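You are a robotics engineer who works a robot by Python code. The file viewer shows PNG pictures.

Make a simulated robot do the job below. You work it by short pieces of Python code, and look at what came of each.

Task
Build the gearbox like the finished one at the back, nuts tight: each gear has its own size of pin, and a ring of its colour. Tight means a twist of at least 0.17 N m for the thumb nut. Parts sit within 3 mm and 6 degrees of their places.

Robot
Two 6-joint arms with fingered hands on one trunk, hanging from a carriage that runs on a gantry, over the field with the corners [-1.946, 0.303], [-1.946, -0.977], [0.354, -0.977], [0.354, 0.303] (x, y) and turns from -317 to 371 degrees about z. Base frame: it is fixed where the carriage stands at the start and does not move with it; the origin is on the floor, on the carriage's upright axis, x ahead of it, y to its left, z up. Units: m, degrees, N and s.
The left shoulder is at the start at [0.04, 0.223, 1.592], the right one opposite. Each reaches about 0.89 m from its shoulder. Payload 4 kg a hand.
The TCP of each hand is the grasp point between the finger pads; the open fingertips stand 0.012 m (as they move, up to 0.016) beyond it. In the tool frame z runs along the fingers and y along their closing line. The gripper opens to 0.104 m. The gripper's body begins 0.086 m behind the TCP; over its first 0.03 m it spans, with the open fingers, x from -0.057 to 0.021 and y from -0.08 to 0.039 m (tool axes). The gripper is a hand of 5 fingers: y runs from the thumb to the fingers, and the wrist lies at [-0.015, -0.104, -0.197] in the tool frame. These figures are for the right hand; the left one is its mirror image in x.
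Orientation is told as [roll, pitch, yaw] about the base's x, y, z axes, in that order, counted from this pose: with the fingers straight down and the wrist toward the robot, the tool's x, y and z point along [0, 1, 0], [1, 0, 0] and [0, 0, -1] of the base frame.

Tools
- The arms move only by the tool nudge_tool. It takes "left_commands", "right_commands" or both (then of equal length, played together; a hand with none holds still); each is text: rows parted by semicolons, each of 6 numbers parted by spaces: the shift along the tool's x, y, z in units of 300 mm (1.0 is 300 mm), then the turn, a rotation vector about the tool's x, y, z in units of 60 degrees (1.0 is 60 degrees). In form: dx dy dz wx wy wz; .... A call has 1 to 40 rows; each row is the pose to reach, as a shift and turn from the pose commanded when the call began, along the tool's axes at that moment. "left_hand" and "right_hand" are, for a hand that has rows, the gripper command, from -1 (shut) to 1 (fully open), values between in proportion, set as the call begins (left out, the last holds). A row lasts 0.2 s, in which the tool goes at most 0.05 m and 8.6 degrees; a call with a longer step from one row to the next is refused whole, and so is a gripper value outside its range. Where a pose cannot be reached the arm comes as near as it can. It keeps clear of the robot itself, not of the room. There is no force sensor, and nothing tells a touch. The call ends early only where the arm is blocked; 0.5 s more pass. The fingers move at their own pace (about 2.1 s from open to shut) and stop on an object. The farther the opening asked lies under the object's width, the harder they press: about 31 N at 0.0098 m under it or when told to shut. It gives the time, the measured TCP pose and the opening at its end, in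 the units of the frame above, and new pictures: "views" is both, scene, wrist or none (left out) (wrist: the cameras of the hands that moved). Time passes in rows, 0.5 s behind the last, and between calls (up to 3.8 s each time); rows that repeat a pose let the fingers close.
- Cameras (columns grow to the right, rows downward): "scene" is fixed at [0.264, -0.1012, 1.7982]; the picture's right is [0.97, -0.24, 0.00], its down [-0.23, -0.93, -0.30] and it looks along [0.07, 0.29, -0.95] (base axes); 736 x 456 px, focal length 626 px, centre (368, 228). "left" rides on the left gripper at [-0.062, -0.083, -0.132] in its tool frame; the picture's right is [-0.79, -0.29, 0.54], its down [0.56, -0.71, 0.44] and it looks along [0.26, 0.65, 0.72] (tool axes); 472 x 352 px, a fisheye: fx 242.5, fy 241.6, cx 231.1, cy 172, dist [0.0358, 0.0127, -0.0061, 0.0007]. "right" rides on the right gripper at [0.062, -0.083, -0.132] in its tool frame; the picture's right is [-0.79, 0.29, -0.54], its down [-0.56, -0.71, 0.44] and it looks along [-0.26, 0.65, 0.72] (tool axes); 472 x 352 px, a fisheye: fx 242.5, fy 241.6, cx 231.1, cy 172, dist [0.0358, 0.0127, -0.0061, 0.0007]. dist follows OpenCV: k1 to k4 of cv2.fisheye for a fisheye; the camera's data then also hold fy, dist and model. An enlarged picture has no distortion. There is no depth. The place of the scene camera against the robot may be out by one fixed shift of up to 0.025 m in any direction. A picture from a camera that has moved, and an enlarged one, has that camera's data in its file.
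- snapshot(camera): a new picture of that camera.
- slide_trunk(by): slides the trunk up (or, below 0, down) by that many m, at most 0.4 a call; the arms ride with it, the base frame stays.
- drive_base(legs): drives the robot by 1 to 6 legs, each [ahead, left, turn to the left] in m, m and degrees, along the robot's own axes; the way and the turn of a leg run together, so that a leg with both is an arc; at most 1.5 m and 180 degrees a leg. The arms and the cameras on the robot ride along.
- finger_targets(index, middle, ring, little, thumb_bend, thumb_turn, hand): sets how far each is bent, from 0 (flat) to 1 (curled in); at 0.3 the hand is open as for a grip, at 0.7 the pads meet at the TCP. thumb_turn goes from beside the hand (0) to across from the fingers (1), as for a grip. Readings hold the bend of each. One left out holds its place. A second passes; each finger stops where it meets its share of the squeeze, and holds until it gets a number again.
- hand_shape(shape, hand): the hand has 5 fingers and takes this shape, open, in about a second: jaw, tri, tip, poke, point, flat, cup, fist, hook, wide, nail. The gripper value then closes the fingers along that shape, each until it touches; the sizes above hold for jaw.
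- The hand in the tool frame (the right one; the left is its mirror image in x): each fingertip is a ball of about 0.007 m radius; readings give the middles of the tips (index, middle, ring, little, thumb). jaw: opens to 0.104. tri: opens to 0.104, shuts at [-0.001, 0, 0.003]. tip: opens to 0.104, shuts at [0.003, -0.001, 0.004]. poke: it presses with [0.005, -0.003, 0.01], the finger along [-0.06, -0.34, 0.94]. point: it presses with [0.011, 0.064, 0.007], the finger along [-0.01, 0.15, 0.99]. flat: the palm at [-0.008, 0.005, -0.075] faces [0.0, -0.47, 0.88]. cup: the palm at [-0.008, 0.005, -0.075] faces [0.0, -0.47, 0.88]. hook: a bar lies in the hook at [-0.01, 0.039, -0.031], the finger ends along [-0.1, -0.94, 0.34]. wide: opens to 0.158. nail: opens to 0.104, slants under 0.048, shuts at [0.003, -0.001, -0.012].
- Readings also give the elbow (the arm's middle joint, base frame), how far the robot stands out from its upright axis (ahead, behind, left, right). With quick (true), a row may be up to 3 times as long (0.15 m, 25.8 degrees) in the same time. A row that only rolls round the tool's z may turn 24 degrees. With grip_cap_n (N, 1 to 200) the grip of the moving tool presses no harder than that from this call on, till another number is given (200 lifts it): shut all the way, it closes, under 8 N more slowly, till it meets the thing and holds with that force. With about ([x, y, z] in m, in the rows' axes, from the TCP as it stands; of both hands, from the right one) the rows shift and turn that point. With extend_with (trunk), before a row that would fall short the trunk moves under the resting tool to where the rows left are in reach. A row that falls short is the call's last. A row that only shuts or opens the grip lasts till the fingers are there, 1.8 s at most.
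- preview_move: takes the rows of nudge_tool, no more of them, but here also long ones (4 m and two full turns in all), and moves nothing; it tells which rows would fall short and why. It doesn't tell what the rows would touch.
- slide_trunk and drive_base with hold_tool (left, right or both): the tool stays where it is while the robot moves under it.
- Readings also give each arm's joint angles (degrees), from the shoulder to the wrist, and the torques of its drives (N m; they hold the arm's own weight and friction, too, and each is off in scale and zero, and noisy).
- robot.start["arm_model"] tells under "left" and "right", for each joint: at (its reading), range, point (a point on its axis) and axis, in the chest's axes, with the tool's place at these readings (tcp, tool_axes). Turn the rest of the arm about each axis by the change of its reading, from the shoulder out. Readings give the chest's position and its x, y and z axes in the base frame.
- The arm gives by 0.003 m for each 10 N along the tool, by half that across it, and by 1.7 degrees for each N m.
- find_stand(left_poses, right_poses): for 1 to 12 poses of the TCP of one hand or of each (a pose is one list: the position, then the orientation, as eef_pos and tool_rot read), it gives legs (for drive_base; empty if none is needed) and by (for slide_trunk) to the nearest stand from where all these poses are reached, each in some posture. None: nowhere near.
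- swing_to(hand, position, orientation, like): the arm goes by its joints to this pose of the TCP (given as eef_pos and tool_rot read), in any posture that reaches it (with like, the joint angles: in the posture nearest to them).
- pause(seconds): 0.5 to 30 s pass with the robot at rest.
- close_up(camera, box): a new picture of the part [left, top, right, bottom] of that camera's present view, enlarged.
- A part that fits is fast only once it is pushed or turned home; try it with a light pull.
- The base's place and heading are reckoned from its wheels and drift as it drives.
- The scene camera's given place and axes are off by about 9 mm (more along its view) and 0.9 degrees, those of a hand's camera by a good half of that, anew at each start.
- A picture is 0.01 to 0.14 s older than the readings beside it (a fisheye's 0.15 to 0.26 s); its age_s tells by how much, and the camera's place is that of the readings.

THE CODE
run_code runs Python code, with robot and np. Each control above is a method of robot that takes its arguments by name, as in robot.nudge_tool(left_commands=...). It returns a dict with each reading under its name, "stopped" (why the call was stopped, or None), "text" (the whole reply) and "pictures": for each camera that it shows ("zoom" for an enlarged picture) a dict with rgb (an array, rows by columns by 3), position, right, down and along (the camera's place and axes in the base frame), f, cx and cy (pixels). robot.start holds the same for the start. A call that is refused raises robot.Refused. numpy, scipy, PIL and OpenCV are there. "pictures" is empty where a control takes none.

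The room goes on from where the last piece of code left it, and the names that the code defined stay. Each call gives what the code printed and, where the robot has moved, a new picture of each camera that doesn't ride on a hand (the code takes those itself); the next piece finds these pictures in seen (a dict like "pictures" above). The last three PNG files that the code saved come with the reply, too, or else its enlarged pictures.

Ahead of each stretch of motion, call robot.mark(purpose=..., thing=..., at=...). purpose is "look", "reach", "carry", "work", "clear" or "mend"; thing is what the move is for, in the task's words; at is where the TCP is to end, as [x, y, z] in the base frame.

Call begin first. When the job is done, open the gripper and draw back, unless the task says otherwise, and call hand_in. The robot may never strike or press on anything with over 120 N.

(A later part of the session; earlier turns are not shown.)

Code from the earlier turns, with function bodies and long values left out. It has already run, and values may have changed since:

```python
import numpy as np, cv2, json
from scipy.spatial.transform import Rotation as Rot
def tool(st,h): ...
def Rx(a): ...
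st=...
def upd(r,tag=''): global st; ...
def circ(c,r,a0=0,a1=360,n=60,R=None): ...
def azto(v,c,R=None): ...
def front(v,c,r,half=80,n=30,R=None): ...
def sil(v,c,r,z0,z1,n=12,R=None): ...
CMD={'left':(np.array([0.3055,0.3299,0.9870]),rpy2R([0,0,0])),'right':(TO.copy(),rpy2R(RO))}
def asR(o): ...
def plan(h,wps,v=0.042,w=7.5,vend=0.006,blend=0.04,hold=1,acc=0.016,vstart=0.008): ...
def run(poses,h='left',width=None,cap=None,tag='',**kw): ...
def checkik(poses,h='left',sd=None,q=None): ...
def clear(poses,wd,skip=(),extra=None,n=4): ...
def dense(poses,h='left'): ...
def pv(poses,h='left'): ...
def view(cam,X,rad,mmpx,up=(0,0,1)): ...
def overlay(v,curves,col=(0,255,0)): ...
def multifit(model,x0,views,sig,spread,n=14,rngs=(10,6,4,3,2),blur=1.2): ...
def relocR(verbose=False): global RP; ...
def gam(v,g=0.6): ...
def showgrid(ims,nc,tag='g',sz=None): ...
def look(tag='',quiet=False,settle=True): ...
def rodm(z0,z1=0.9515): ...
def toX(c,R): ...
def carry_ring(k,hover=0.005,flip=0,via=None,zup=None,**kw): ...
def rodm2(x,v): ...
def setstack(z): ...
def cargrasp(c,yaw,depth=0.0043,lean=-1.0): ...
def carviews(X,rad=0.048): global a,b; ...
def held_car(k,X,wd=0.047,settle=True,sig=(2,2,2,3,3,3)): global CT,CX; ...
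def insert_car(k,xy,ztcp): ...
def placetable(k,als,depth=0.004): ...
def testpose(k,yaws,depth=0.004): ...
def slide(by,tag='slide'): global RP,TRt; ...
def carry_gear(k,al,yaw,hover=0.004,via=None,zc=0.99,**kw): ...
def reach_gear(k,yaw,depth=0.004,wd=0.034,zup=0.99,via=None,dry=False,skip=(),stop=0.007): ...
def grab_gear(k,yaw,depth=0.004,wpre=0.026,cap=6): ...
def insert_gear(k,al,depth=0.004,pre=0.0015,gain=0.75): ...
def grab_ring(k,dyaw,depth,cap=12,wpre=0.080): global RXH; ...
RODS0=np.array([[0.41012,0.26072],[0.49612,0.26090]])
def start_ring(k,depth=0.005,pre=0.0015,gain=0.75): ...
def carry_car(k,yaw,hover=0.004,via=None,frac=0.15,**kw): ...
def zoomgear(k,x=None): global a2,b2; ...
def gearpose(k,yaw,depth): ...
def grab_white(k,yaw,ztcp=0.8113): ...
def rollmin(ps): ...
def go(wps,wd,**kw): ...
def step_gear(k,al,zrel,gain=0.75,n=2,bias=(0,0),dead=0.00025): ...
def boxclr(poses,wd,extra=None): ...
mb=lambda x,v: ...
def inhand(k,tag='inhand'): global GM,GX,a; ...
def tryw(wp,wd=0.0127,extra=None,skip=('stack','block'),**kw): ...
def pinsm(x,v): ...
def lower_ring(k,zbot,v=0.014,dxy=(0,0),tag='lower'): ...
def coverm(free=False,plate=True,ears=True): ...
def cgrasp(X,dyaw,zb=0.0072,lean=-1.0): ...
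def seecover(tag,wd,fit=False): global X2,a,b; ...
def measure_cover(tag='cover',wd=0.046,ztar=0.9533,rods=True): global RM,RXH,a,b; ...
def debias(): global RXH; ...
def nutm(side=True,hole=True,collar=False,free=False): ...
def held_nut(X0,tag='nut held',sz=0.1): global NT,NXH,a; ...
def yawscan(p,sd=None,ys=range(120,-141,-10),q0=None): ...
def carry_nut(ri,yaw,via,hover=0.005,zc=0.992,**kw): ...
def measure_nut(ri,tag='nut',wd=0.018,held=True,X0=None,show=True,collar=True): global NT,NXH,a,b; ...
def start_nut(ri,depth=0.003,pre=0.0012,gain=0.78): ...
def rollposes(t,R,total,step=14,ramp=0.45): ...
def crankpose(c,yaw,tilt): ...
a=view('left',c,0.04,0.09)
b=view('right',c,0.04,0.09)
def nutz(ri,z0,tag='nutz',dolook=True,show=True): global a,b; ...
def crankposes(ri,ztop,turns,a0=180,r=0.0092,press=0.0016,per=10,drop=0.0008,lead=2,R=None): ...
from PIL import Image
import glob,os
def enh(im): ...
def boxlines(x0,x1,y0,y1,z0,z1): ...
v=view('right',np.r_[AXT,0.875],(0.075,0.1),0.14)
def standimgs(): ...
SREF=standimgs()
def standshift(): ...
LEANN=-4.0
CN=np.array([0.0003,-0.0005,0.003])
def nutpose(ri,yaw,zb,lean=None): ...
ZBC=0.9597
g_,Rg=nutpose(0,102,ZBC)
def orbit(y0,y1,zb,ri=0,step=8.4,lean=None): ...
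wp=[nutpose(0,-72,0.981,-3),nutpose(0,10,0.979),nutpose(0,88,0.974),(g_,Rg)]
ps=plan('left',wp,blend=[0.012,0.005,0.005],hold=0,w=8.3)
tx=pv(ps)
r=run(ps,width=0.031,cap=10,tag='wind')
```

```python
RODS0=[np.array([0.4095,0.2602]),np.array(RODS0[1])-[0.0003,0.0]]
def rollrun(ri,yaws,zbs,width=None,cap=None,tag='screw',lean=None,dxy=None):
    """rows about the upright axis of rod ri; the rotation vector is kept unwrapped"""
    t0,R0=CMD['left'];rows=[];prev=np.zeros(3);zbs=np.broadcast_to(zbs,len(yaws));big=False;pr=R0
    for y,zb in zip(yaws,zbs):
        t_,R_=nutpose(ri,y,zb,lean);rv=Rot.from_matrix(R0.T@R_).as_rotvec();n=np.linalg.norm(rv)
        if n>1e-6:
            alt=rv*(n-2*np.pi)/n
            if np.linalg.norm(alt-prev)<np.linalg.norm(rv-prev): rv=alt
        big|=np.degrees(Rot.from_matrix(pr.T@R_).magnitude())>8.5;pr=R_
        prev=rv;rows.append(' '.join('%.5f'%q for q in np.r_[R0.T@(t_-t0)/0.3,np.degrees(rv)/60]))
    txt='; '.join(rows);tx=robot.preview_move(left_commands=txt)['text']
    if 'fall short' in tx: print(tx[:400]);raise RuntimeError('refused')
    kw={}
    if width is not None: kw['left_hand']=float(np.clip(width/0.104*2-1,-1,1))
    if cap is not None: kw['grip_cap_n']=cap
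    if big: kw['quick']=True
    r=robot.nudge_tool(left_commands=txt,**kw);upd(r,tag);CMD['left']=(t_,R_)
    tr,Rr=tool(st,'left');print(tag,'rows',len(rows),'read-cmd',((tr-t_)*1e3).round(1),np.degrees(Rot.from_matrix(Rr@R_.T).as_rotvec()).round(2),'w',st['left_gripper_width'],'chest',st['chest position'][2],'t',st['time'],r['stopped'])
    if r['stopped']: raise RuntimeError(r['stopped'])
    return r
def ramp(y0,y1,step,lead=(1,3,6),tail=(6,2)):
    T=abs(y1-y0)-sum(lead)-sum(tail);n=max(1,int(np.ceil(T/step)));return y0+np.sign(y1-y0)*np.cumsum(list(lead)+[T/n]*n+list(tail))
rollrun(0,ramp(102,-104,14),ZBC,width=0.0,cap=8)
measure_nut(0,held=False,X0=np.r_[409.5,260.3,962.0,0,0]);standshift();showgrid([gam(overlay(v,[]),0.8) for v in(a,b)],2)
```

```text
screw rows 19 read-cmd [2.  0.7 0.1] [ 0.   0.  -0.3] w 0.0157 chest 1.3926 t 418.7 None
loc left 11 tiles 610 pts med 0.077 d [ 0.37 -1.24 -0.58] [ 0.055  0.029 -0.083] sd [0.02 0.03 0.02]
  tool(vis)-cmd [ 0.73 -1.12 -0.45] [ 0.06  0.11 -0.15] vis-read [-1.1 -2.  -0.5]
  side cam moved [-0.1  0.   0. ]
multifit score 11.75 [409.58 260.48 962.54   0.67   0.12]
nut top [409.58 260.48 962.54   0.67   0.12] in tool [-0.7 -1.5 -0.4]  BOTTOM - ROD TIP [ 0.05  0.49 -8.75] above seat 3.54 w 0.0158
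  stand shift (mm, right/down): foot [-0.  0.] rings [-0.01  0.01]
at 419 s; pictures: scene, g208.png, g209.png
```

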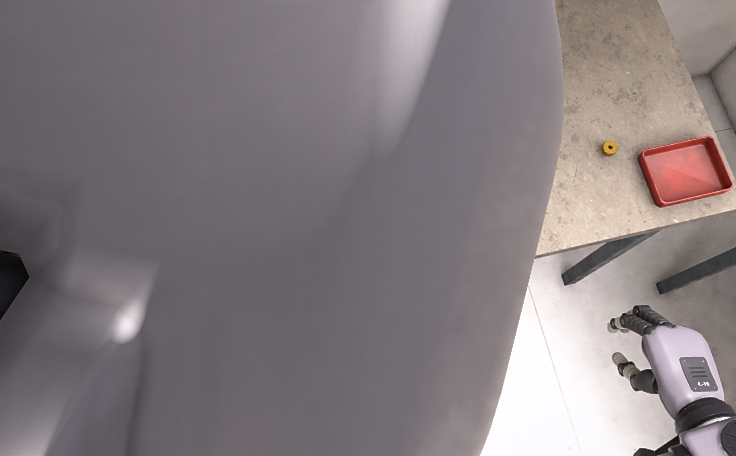

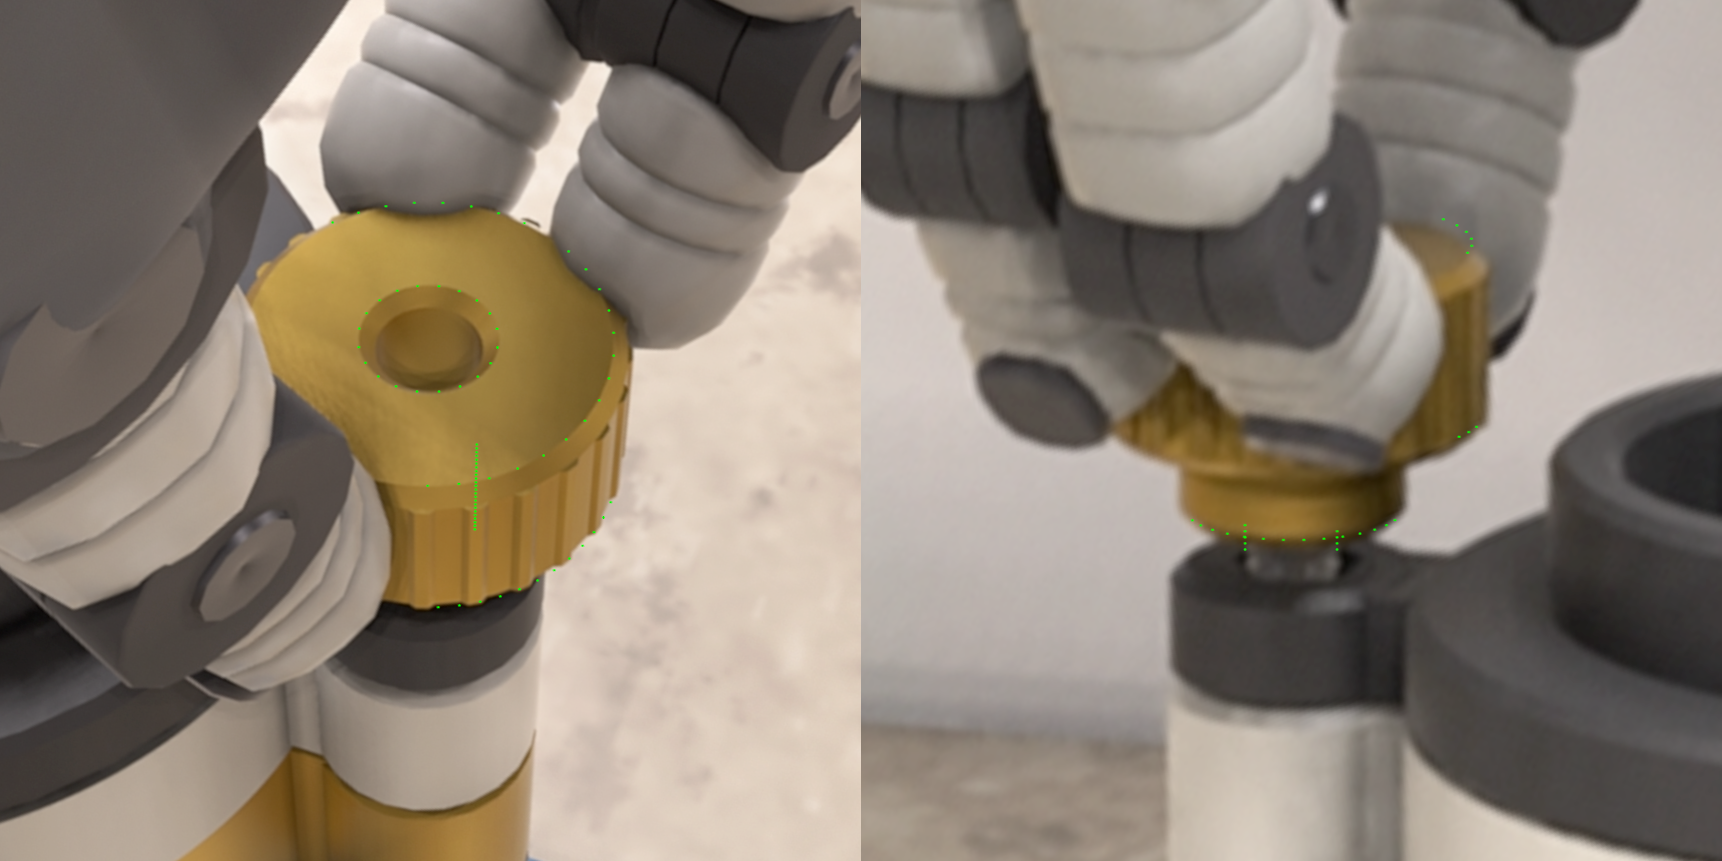

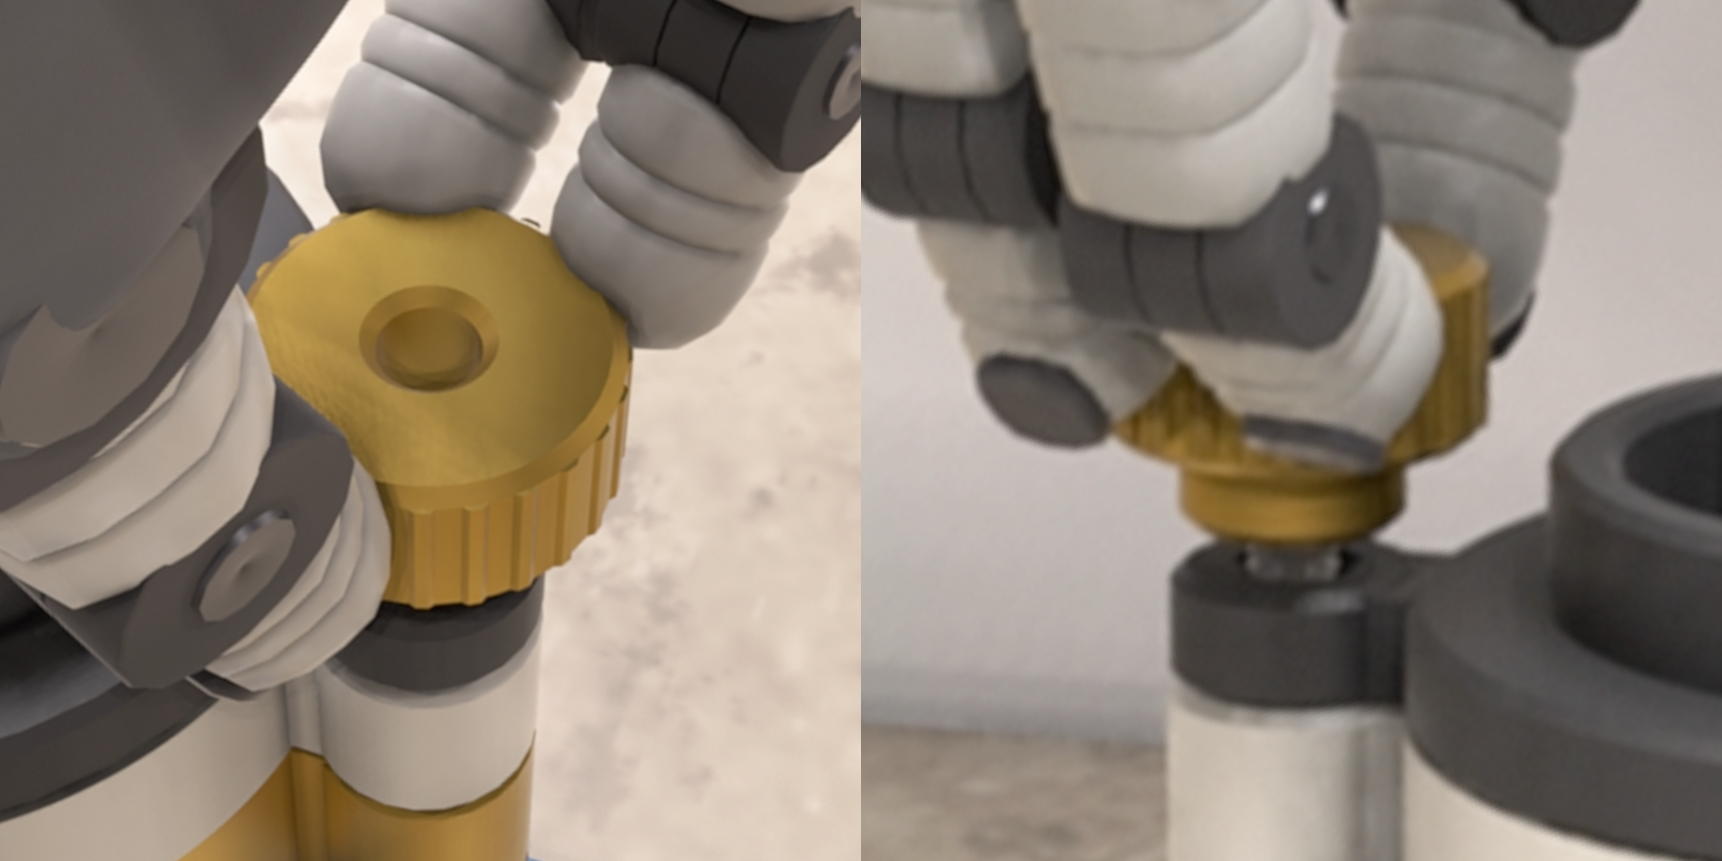

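```python
def gapm(ri,z0,show=True):
    """height of the nut's collar over the cover's ear, from the side camera alone"""
    global b
    relocR();b=view('right',np.r_[RODS0[ri],0.946],0.022,0.05);sg=-1 if ri==0 else 1
    def me(x,v):
        c=x[:3]/1e3;az=azto(v,c,np.eye(3));return [circ(c-[0,0,0.0068],0.0085,az-60,az+60,30)]+sil(v,c,0.0085,-0.006,-0.002,8)[:(1 if ri==0 else 2)][-1:]
    def mn(x,v):
        c=x[:3]/1e3;return [front(v,c,0.007,65,24)]+sil(v,c,0.007,0.0012,0.004,8)
    xe=multifit(me,np.r_[RODS0[ri]*1e3,941.],[b],[.5,.01,1],[.2,.001,.3],n=6,rngs=(10,6,4,3,2))
    xn_=multifit(mn,np.r_[RODS0[ri]*1e3,z0-18],[b],[.5,.01,1],[.2,.001,.5],n=8,rngs=(12,6,4,3,2))
    print('  GAP %.2f'%(xn_[2]-xe[2]))
    if show: showgrid([gam(overlay(b,me(xe,b)+mn(xn_,b)),0.6)],1)
    return xn_[2]-xe[2]
g0=gapm(0,962.4,show=False);a0=a
t,Rc=CMD['left'];run([(t+[0,0,0.0012],Rc),(t+[0,0,0.0024],Rc)],tag='pull')
measure_nut(0,held=False,X0=np.r_[409.5,260.3,963.0,0,0]);g1=gapm(0,NXH[2]);standshift()
```

```text
side cam moved [ 0. -0.  0.]
multifit score 6.42 [410.19 260.2  940.58]
multifit score 5.22 [409.55 260.2  944.71]
  GAP 4.13
pull rows 2 cmd [0.4091 0.26   0.9651] [   0.   -4. -104.] read-cmd [ 1.1  0.8 -0.6] [0.02 0.1  0.09] w 0.0148 chest z 1.3925 t 419.9
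loc left 11 tiles 609 pts med 0.075 d [-0.19 -1.55 -1.26] [ 0.026  0.06  -0.028] sd [0.02 0.03 0.02]
  tool(vis)-cmd [ 0.59 -1.39 -1.75] [ 0.05  0.11 -0.11] vis-read [-0.5 -2.2 -1.2]
  side cam moved [ 0.  -0.2  0.1]
multifit score 12.23 [409.58 260.5  962.59   0.58   0.1 ]
nut top [409.58 260.5  962.59   0.58   0.1 ] in tool [-0.6 -1.9  0.7]  BOTTOM - ROD TIP [ 0.05  0.48 -8.71] above seat 3.59 w 0.0147
  side cam moved [-0.  0.  0.]
multifit score 6.43 [410.15 260.2  940.56]
multifit score 5.17 [409.6  260.2  944.71]
  GAP 4.14
  stand shift (mm, right/down): foot [-0.  0.] rings [-0.01  0.01]
at 420 s; pictures: scene, g210.png, g211.png
```

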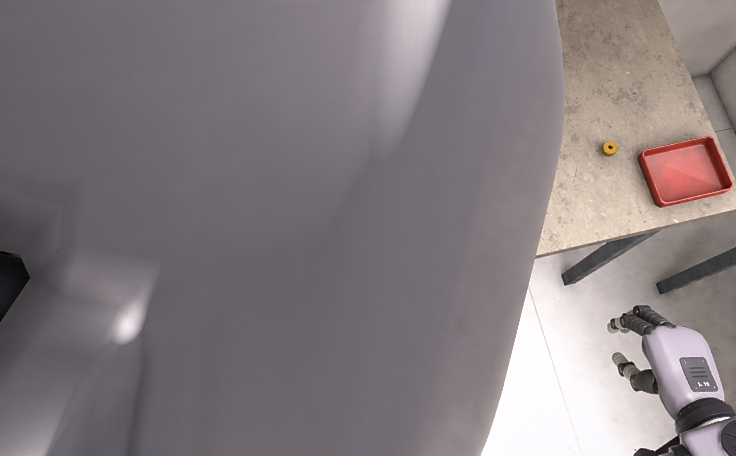

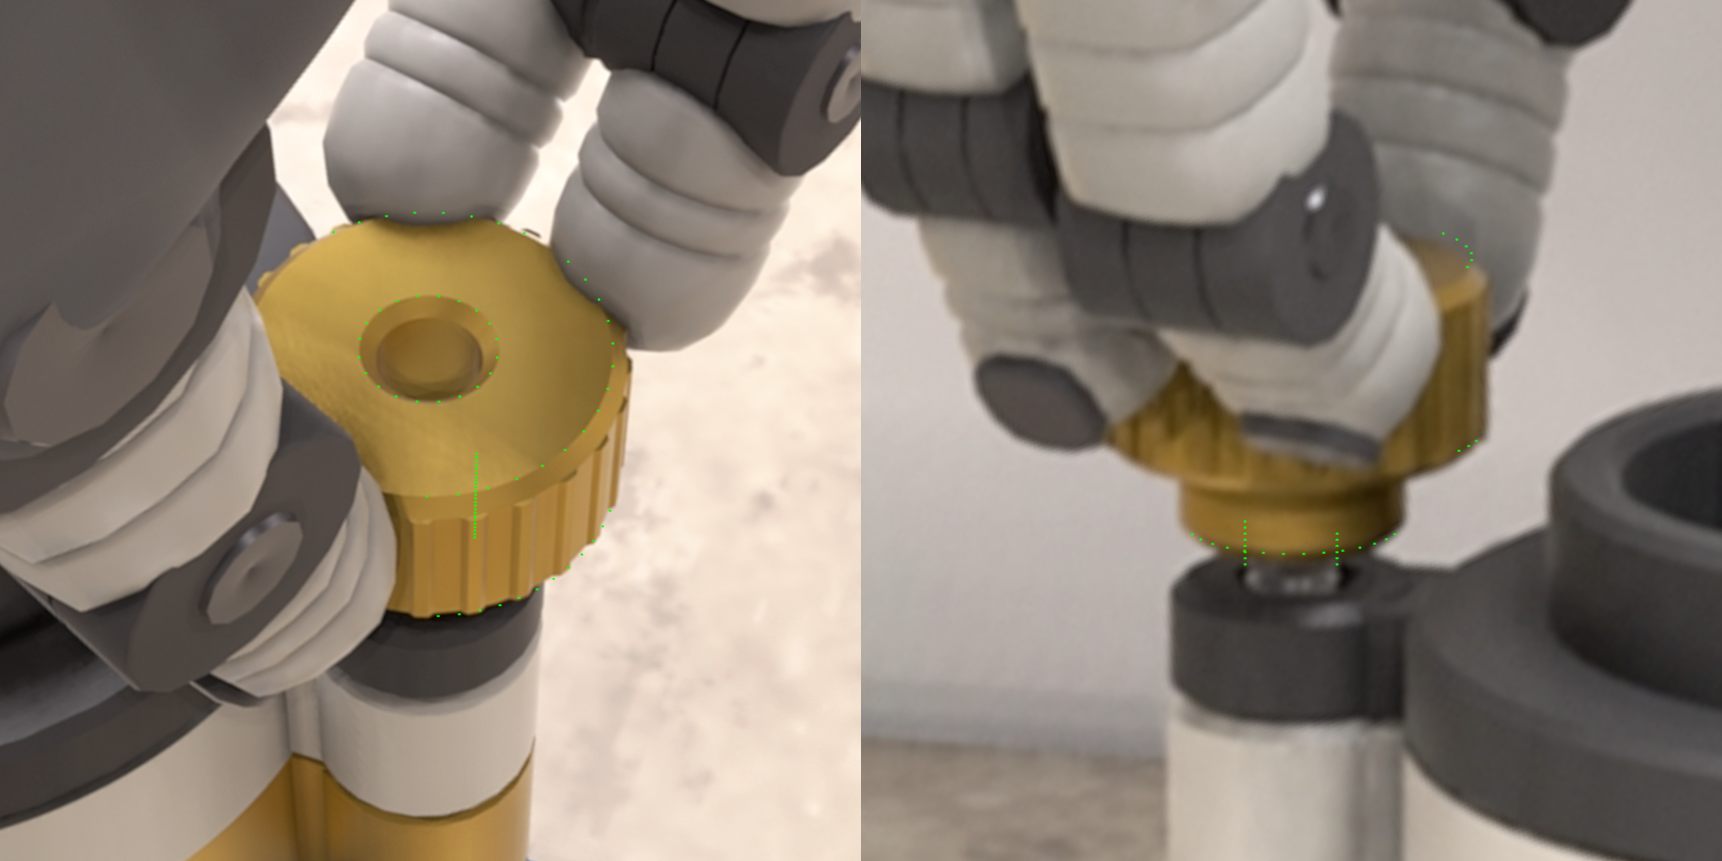

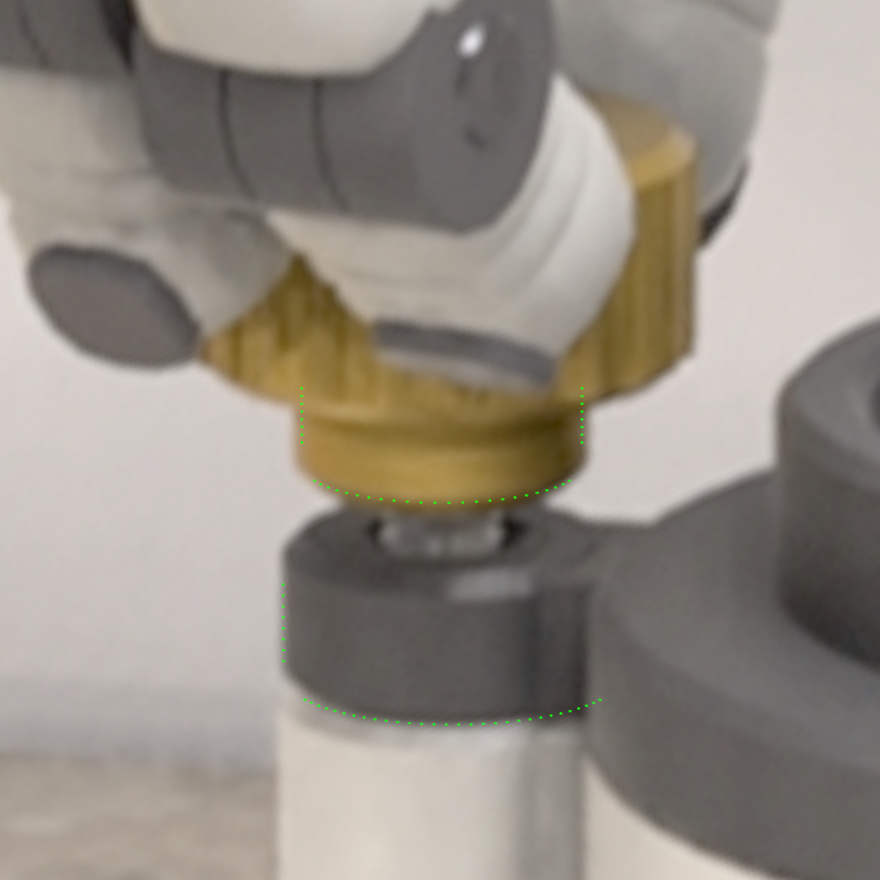

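```python
ys=ramp(-104,102,20,lead=(1,4,11),tail=(11,4));zb=np.r_[ZBC+0.0024,ZBC+0.002,np.full(len(ys)-4,ZBC+0.001),ZBC,ZBC-0.0005]
rollrun(0,ys,zb,width=0.031,cap=12,tag='back')
measure_nut(0,held=False,X0=np.r_[409.5,260.3,962.2,0,0],wd=0.031);g1=gapm(0,NXH[2]);standshift()
```

```text
back rows 14 read-cmd [1.8 2.  1. ] [ 0.12 -0.08 -0.31] w 0.0304 chest 1.3926 t 423.6 None
loc left 11 tiles 676 pts med 0.081 d [-0.44  0.39 -0.52] [ 0.028 -0.05   0.008] sd [0.02 0.02 0.02]
  tool(vis)-cmd [-0.25  1.62  0.1 ] [ 0.11  0.04 -0.33] vis-read [-1.8 -0.1 -0.8]
  side cam moved [-0.   0.2 -0.1]
multifit score 10.49 [409.17 260.43 961.78  -0.69  -0.07]
nut top [409.17 260.43 961.78  -0.69  -0.07] in tool [ 0.7 -1.7  0.4]  BOTTOM - ROD TIP [-0.3   0.01 -9.52] above seat 2.78 w 0.0304
  side cam moved [ 0.  0. -0.]
multifit score 6.15 [410.17 260.2  940.49]
multifit score 4.37 [409.23 260.2  944.44]
  GAP 3.96
  stand shift (mm, right/down): foot [-0.19 -0.02] rings [0.02 0.01]
at 424 s; pictures: scene, g212.png, g213.png
```

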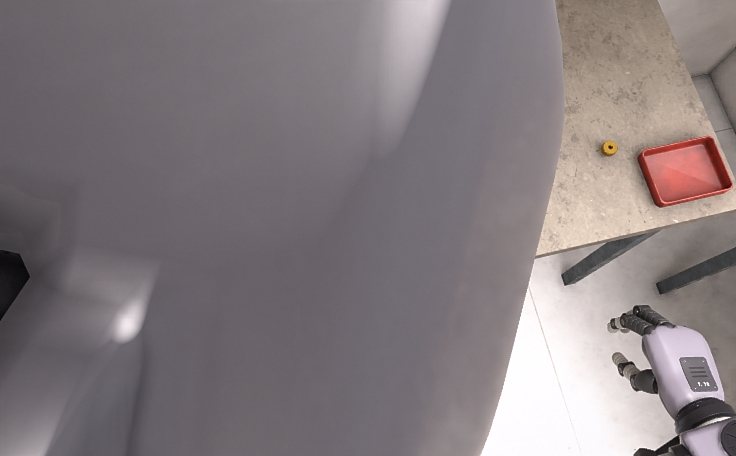

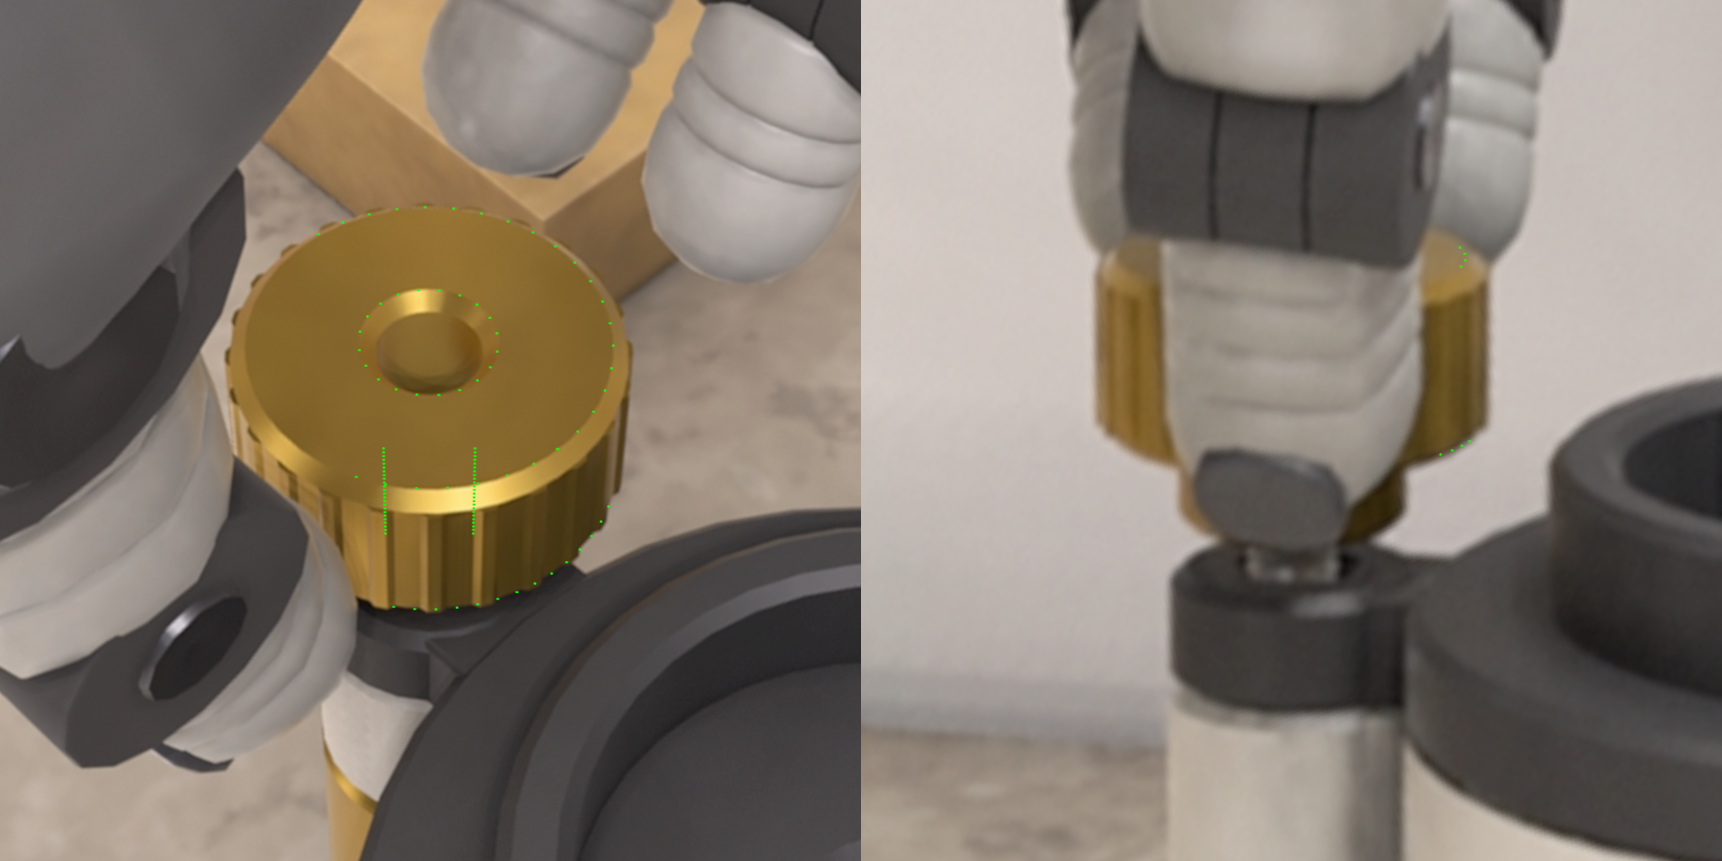

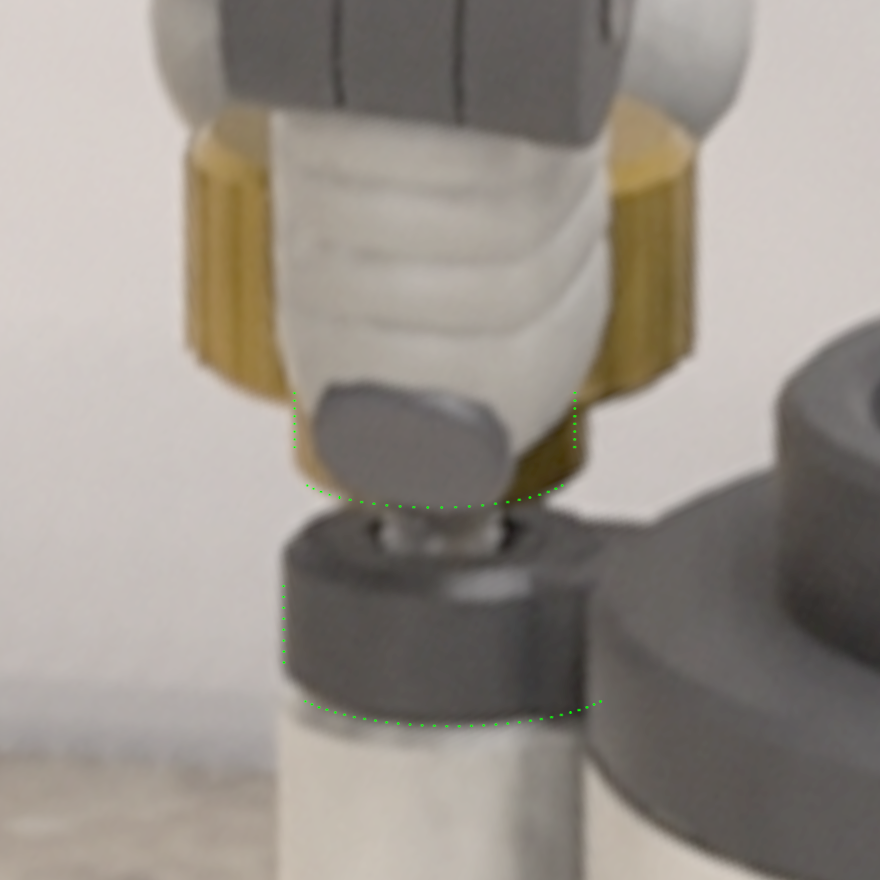

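```python
def loadg(n): return cv2.cvtColor(np.array(Image.open([f for f in glob.glob('/workdir/runs/start0/**/g%d.png'%n,recursive=True)+glob.glob('g%d.png'%n)][0]).convert('RGB')),cv2.COLOR_RGB2BGR)
def clean(im):
    m_=((im[...,1]>200)&(im[...,0]<90)&(im[...,2]<90)).astype(np.uint8);m_=cv2.dilate(m_,np.ones((3,3)));return cv2.GaussianBlur(cv2.inpaint(im,m_,3,cv2.INPAINT_TELEA),(0,0),1.2).astype(np.float32)
def match(A_,B_,box,s=40):
    x0,y0,x1,y1=box;T=A_[y0:y1,x0:x1];S_=B_[y0-s:y1+s,x0-s:x1+s];c=cv2.matchTemplate(S_,T,cv2.TM_CCOEFF_NORMED);j,i=np.unravel_index(c.argmax(),c.shape)
    f=lambda a_,b_,c_:0.5*(a_-c_)/(a_-2*b_+c_)
    return np.array([i-s+f(*c[j,i-1:i+2]),j-s+f(*c[j-1:j+2,i])]),c.max()
ref=clean(loadg(207))
for n in (197,198,199,200,207,208,210,212):
    im=clean(loadg(n));e,ce=match(ref,im,(1150,620,1400,750));k1,c1=match(ref,im,(1440,390,1510,480))
    print(n,'ear',e.round(1),round(ce,2),'knob',k1.round(1),round(c1,2),'rel mm',((k1-e)*0.065).round(2))
```

```text
197 ear [-4.7  8.2] 0.99 knob [-8.9  7.7] 0.88 rel mm [-0.27 -0.03]
198 ear [ 3.4 -2.8] 0.99 knob [-2.8 -3.8] 0.82 rel mm [-0.4  -0.07]
199 ear [0.9 9.4] 1.0 knob [ 5.8 -2.5] 1.0 rel mm [ 0.31 -0.77]
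200 ear [1.3 3. ] 0.98 knob [19.1 -2.9] 0.91 rel mm [ 1.16 -0.38]
207 ear [-0.  0.] 1.0 knob [-0. -0.] 1.0 rel mm [ 0. -0.]
208 ear [  2.6 -10. ] 0.99 knob [ 3.2 -0.9] 1.0 rel mm [0.04 0.59]
210 ear [2.6 4. ] 0.99 knob [ 3.1 12.3] 1.0 rel mm [0.03 0.54]
212 ear [ 2.8 -6.1] 1.0 knob [2.9 1.8] 1.0 rel mm [0.   0.51]
at 424 s; pictures: none, as the robot has not moved
```

```python
def sideimg(ri):
    relocR();v=view('right',np.r_[RODV[ri],0.948],0.026,0.06);return cv2.GaussianBlur(gam(overlay(v,[]),0.8),(0,0),1.2).astype(np.float32)
RODV=[RODS0[0].copy(),RODS0[1].copy()]
NREF={0:(sideimg(0),3.0)};NBOX={0:((600,330,670,420),(270,600,560,740))}
im=NREF[0][0].astype(np.uint8).copy()
for bx in NBOX[0]: cv2.rectangle(im,bx[:2],bx[2:],(0,255,0),1)
showgrid([im],1)
def nutrel(ri):
    im=sideimg(ri);ref,h0=NREF[ri];k1,c1=match(ref,im,NBOX[ri][0],s=75);e,ce=match(ref,im,NBOX[ri][1],s=30);d=(k1-e)*0.06
    print('  nut above seat %.2f (match %.2f %.2f) side %.2f ear shift'%(h0-d[1]/0.955,c1,ce,d[0]),(e*0.06).round(2));return h0-d[1]/0.955,im
```

```text
side cam moved [-0.  0.  0.]
at 424 s; pictures: g214.png
```

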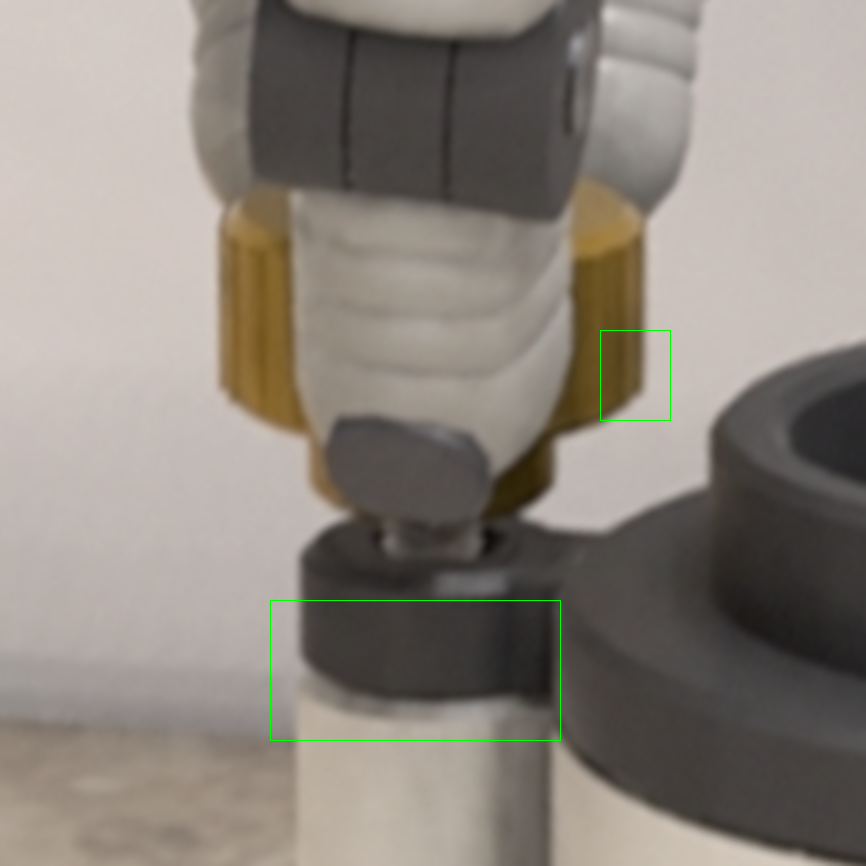

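```python
NBOX[0]=((598,345,668,432),(270,600,560,740))
def fwd(ri,y0,y1,zb,cap=8,step=16,lean=None): return rollrun(ri,ramp(y0,y1,step),zb,width=0.0,cap=cap,lean=lean)
def bwd(ri,y0,y1,zb,step=21,lean=None,width=0.031):
    ys=ramp(y0,y1,step,lead=(1,4,11),tail=(11,4));z=np.r_[zb,zb+0.0005,np.full(len(ys)-4,zb+0.001),zb,zb-0.0005];return rollrun(ri,ys,z,width=width,cap=12,tag='back',lean=lean)
H=[3.0];ims=[]
for i in range(3):
    if i: bwd(0,-104,102,ZBC)
    fwd(0,102,-104,ZBC);h_,im=nutrel(0);standshift();H.append(h_);ims.append(im.astype(np.uint8))
    if H[-2]-H[-1]<0.3: break
look('n',quiet=True);a=view('left',np.r_[RODS0[0],0.953],0.026,0.06)
showgrid([ims[-1],gam(overlay(a,[]),0.8)],2)
```

```text
screw rows 17 read-cmd [0.7 1.5 0.9] [-0.29 -0.34 -0.07] w 0.0169 chest 1.3926 t 427.7 None
  side cam moved [-0.4  0.3 -0. ]
  nut above seat 2.24 (match 1.00 0.99) side 0.06 ear shift [ 0.02 -0.37]
  stand shift (mm, right/down): foot [-0.01 -0.  ] rings [-0.07 -0.05]
back rows 14 read-cmd [0.4 0.1 0.9] [ 0.06 -0.29 -0.02] w 0.0298 chest 1.3926 t 430.9 None
screw rows 17 read-cmd [0.7 0.1 1.7] [-0.22 -0.05 -0.29] w 0.0144 chest 1.3926 t 434.7 None
  side cam moved [ 0.5 -0.3  0.1]
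  nut above seat 1.77 (match 1.00 0.99) side 0.07 ear shift [-0.09 -0.29]
  stand shift (mm, right/down): foot [ 0.01 -0.  ] rings [-0.09  0.01]
back rows 14 read-cmd [ 0.2  1.  -0. ] [ 0.22 -0.06 -0.31] w 0.0328 chest 1.3926 t 437.8 None
screw rows 17 read-cmd [0.9 1.  1.9] [-0.07 -0.29 -0.38] w 0.0178 chest 1.3926 t 441.6 None
  side cam moved [ 0.1 -0.   0.1]
  nut above seat 1.18 (match 1.00 0.99) side 0.03 ear shift [-0.14 -0.37]
  stand shift (mm, right/down): foot [ 0.02 -0.  ] rings [-0.18 -0.01]
  tool(vis)-cmd [ 0.16 -0.24  0.02] [-0.01 -0.12 -0.27] vis-read [-0.7 -1.1 -1.8]
at 442 s; pictures: scene, g215.png
```

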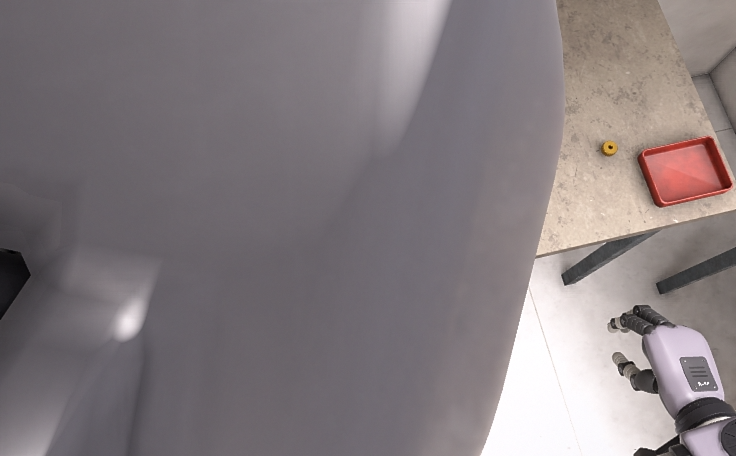

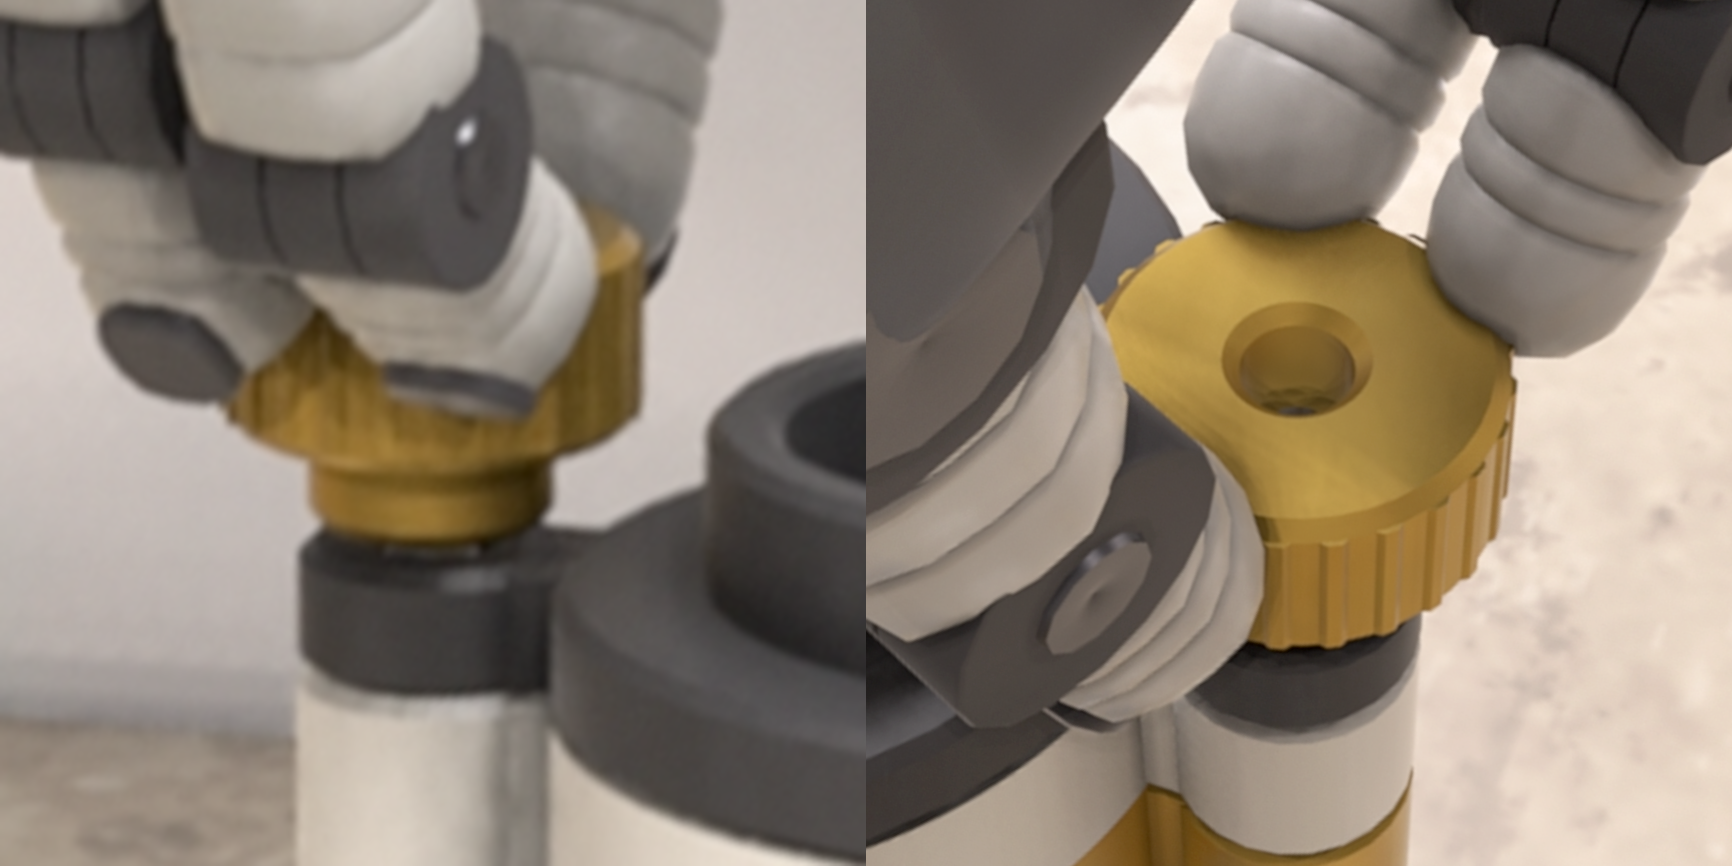

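```python
def nutrel(ri):
    im=sideimg(ri);ref,h0=NREF[ri];k1,c1=match(ref,im,NBOX[ri][0],s=75);e,ce=match(ref,im,NBOX[ri][1],s=30);d=(k1-e)*0.06
    print('  nut above seat: by ear %.2f, absolute %.2f (match %.2f %.2f) side %.2f ear shift'%(h0-d[1]/0.955,h0-k1[1]*0.06/0.955,c1,ce,d[0]),(e*0.06).round(2));return h0-k1[1]*0.06/0.955,im
h_,im=nutrel(0);H=[h_];LEANN=-5.5;ZBC=0.9591
for i in range(2):
    bwd(0,-104,102,ZBC)
    fwd(0,102,-104,ZBC);h_,im=nutrel(0);standshift();H.append(h_)
    if H[-2]-H[-1]<0.3: break
look('n',quiet=True);a=view('left',np.r_[RODS0[0],0.953],0.026,0.06)
showgrid([im.astype(np.uint8),gam(overlay(a,[]),0.8)],2)
```

```text
side cam moved [ 0.   0.3 -0.1]
  nut above seat: by ear 1.22, absolute 1.62 (match 1.00 0.99) side 0.07 ear shift [-0.15 -0.39]
back rows 14 read-cmd [0.1 0.4 1.2] [-0.04  0.19 -0.28] w 0.0317 chest 1.3926 t 445.3 None
screw rows 17 read-cmd [-0.1  1.6  2.1] [-0.22 -0.46 -0.25] w 0.017 chest 1.3925 t 449.2 None
  side cam moved [-0.1  0.2 -0. ]
  nut above seat: by ear 0.67, absolute 1.06 (match 1.00 0.99) side 0.08 ear shift [-0.15 -0.38]
  stand shift (mm, right/down): foot [ 0.01 -0.  ] rings [-0.22 -0.03]
back rows 14 read-cmd [0.6 2.1 0.2] [ 0.02 -0.1  -0.21] w 0.0316 chest 1.3926 t 452.3 None
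screw rows 17 read-cmd [0.7 0.9 1.3] [-0.02 -0.1  -0.29] w 0.0161 chest 1.3926 t 456.2 None
  side cam moved [-0.1 -0.1 -0.1]
  nut above seat: by ear 0.15, absolute 0.56 (match 1.00 0.99) side 0.02 ear shift [-0.14 -0.39]
  stand shift (mm, right/down): foot [-0.  0.] rings [-0.23 -0.03]
  tool(vis)-cmd [ 0.21 -0.89  0.89] [-0.2  -0.21 -0.38] vis-read [-0.6 -1.7 -0.4]
at 457 s; pictures: scene, g216.png
```

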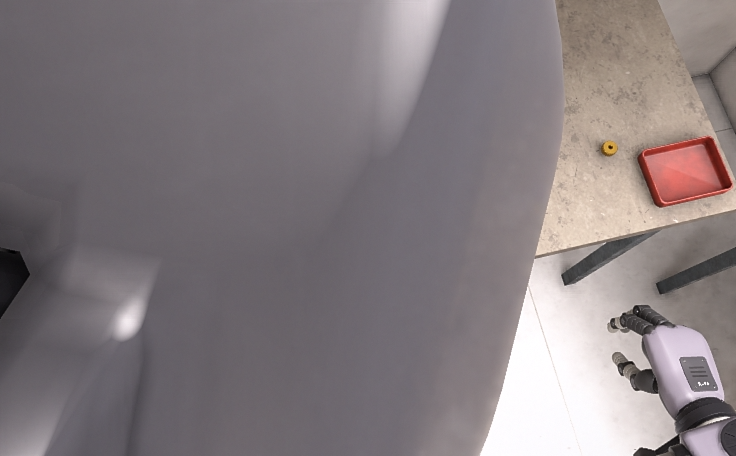

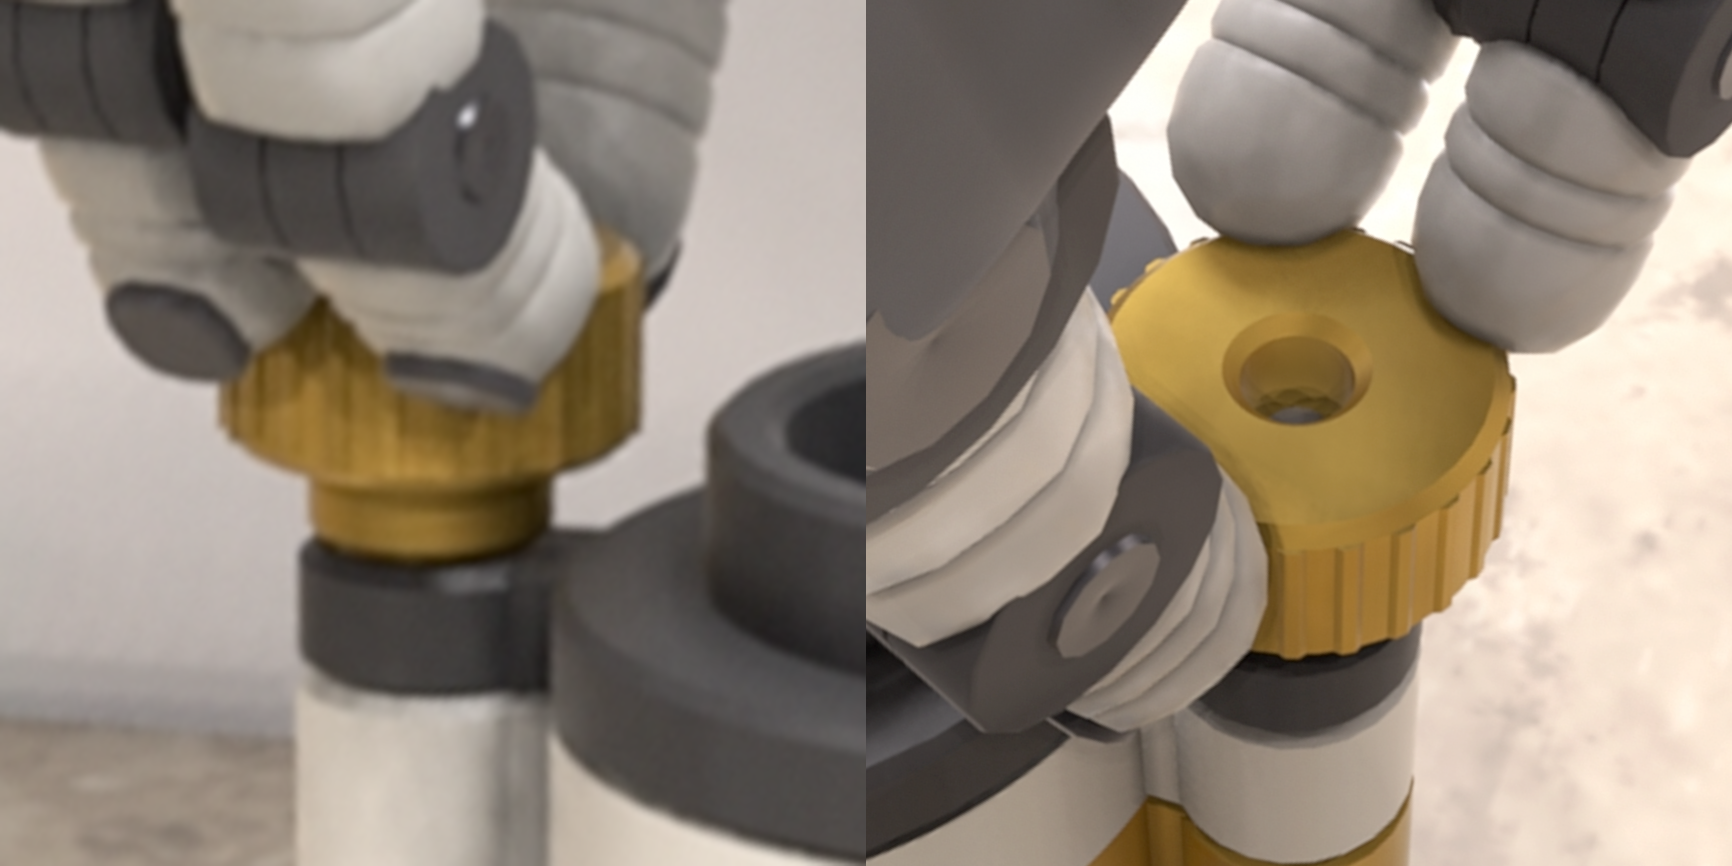

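```python
bwd(0,-104,102,ZBC-0.0004)
fwd(0,102,-104,ZBC-0.0004,step=13);h_,im=nutrel(0);standshift()
look('n',quiet=True);a=view('left',np.r_[RODS0[0],0.953],0.026,0.06)
showgrid([im.astype(np.uint8),gam(overlay(a,[]),0.8)],2);print(st['left_fingertips'],st['left_joint torques'])
```

```text
back rows 14 read-cmd [0.9 0.3 1.6] [ 0.1   0.02 -0.3 ] w 0.0311 chest 1.3926 t 459.9 None
screw rows 20 read-cmd [1.4 1.3 2.7] [-0.29 -0.34 -0.06] w 0.0134 chest 1.3926 t 464.3 None
  side cam moved [-0.   0.1 -0. ]
  nut above seat: by ear 0.12, absolute -0.17 (match 1.00 0.99) side 0.42 ear shift [-0.24  0.28]
  stand shift (mm, right/down): foot [ 0. -0.] rings [0.04 0.34]
  tool(vis)-cmd [ 0.06 -0.33  1.49] [-0.34 -0.19 -0.12] vis-read [-1.3 -1.9 -1.2]
[[-0.0072, 0.0144, 0.004], [0.01, 0.0136, 0.0026], [0.0274, -0.006, -0.0627], [0.0434, -0.0085, -0.0669], [-0.0007, -0.0161, 0.003]] [8.95, 8.84, -0.04, 5.06, 0.32, 0.35, -0.07]
at 465 s; pictures: scene, g217.png
```

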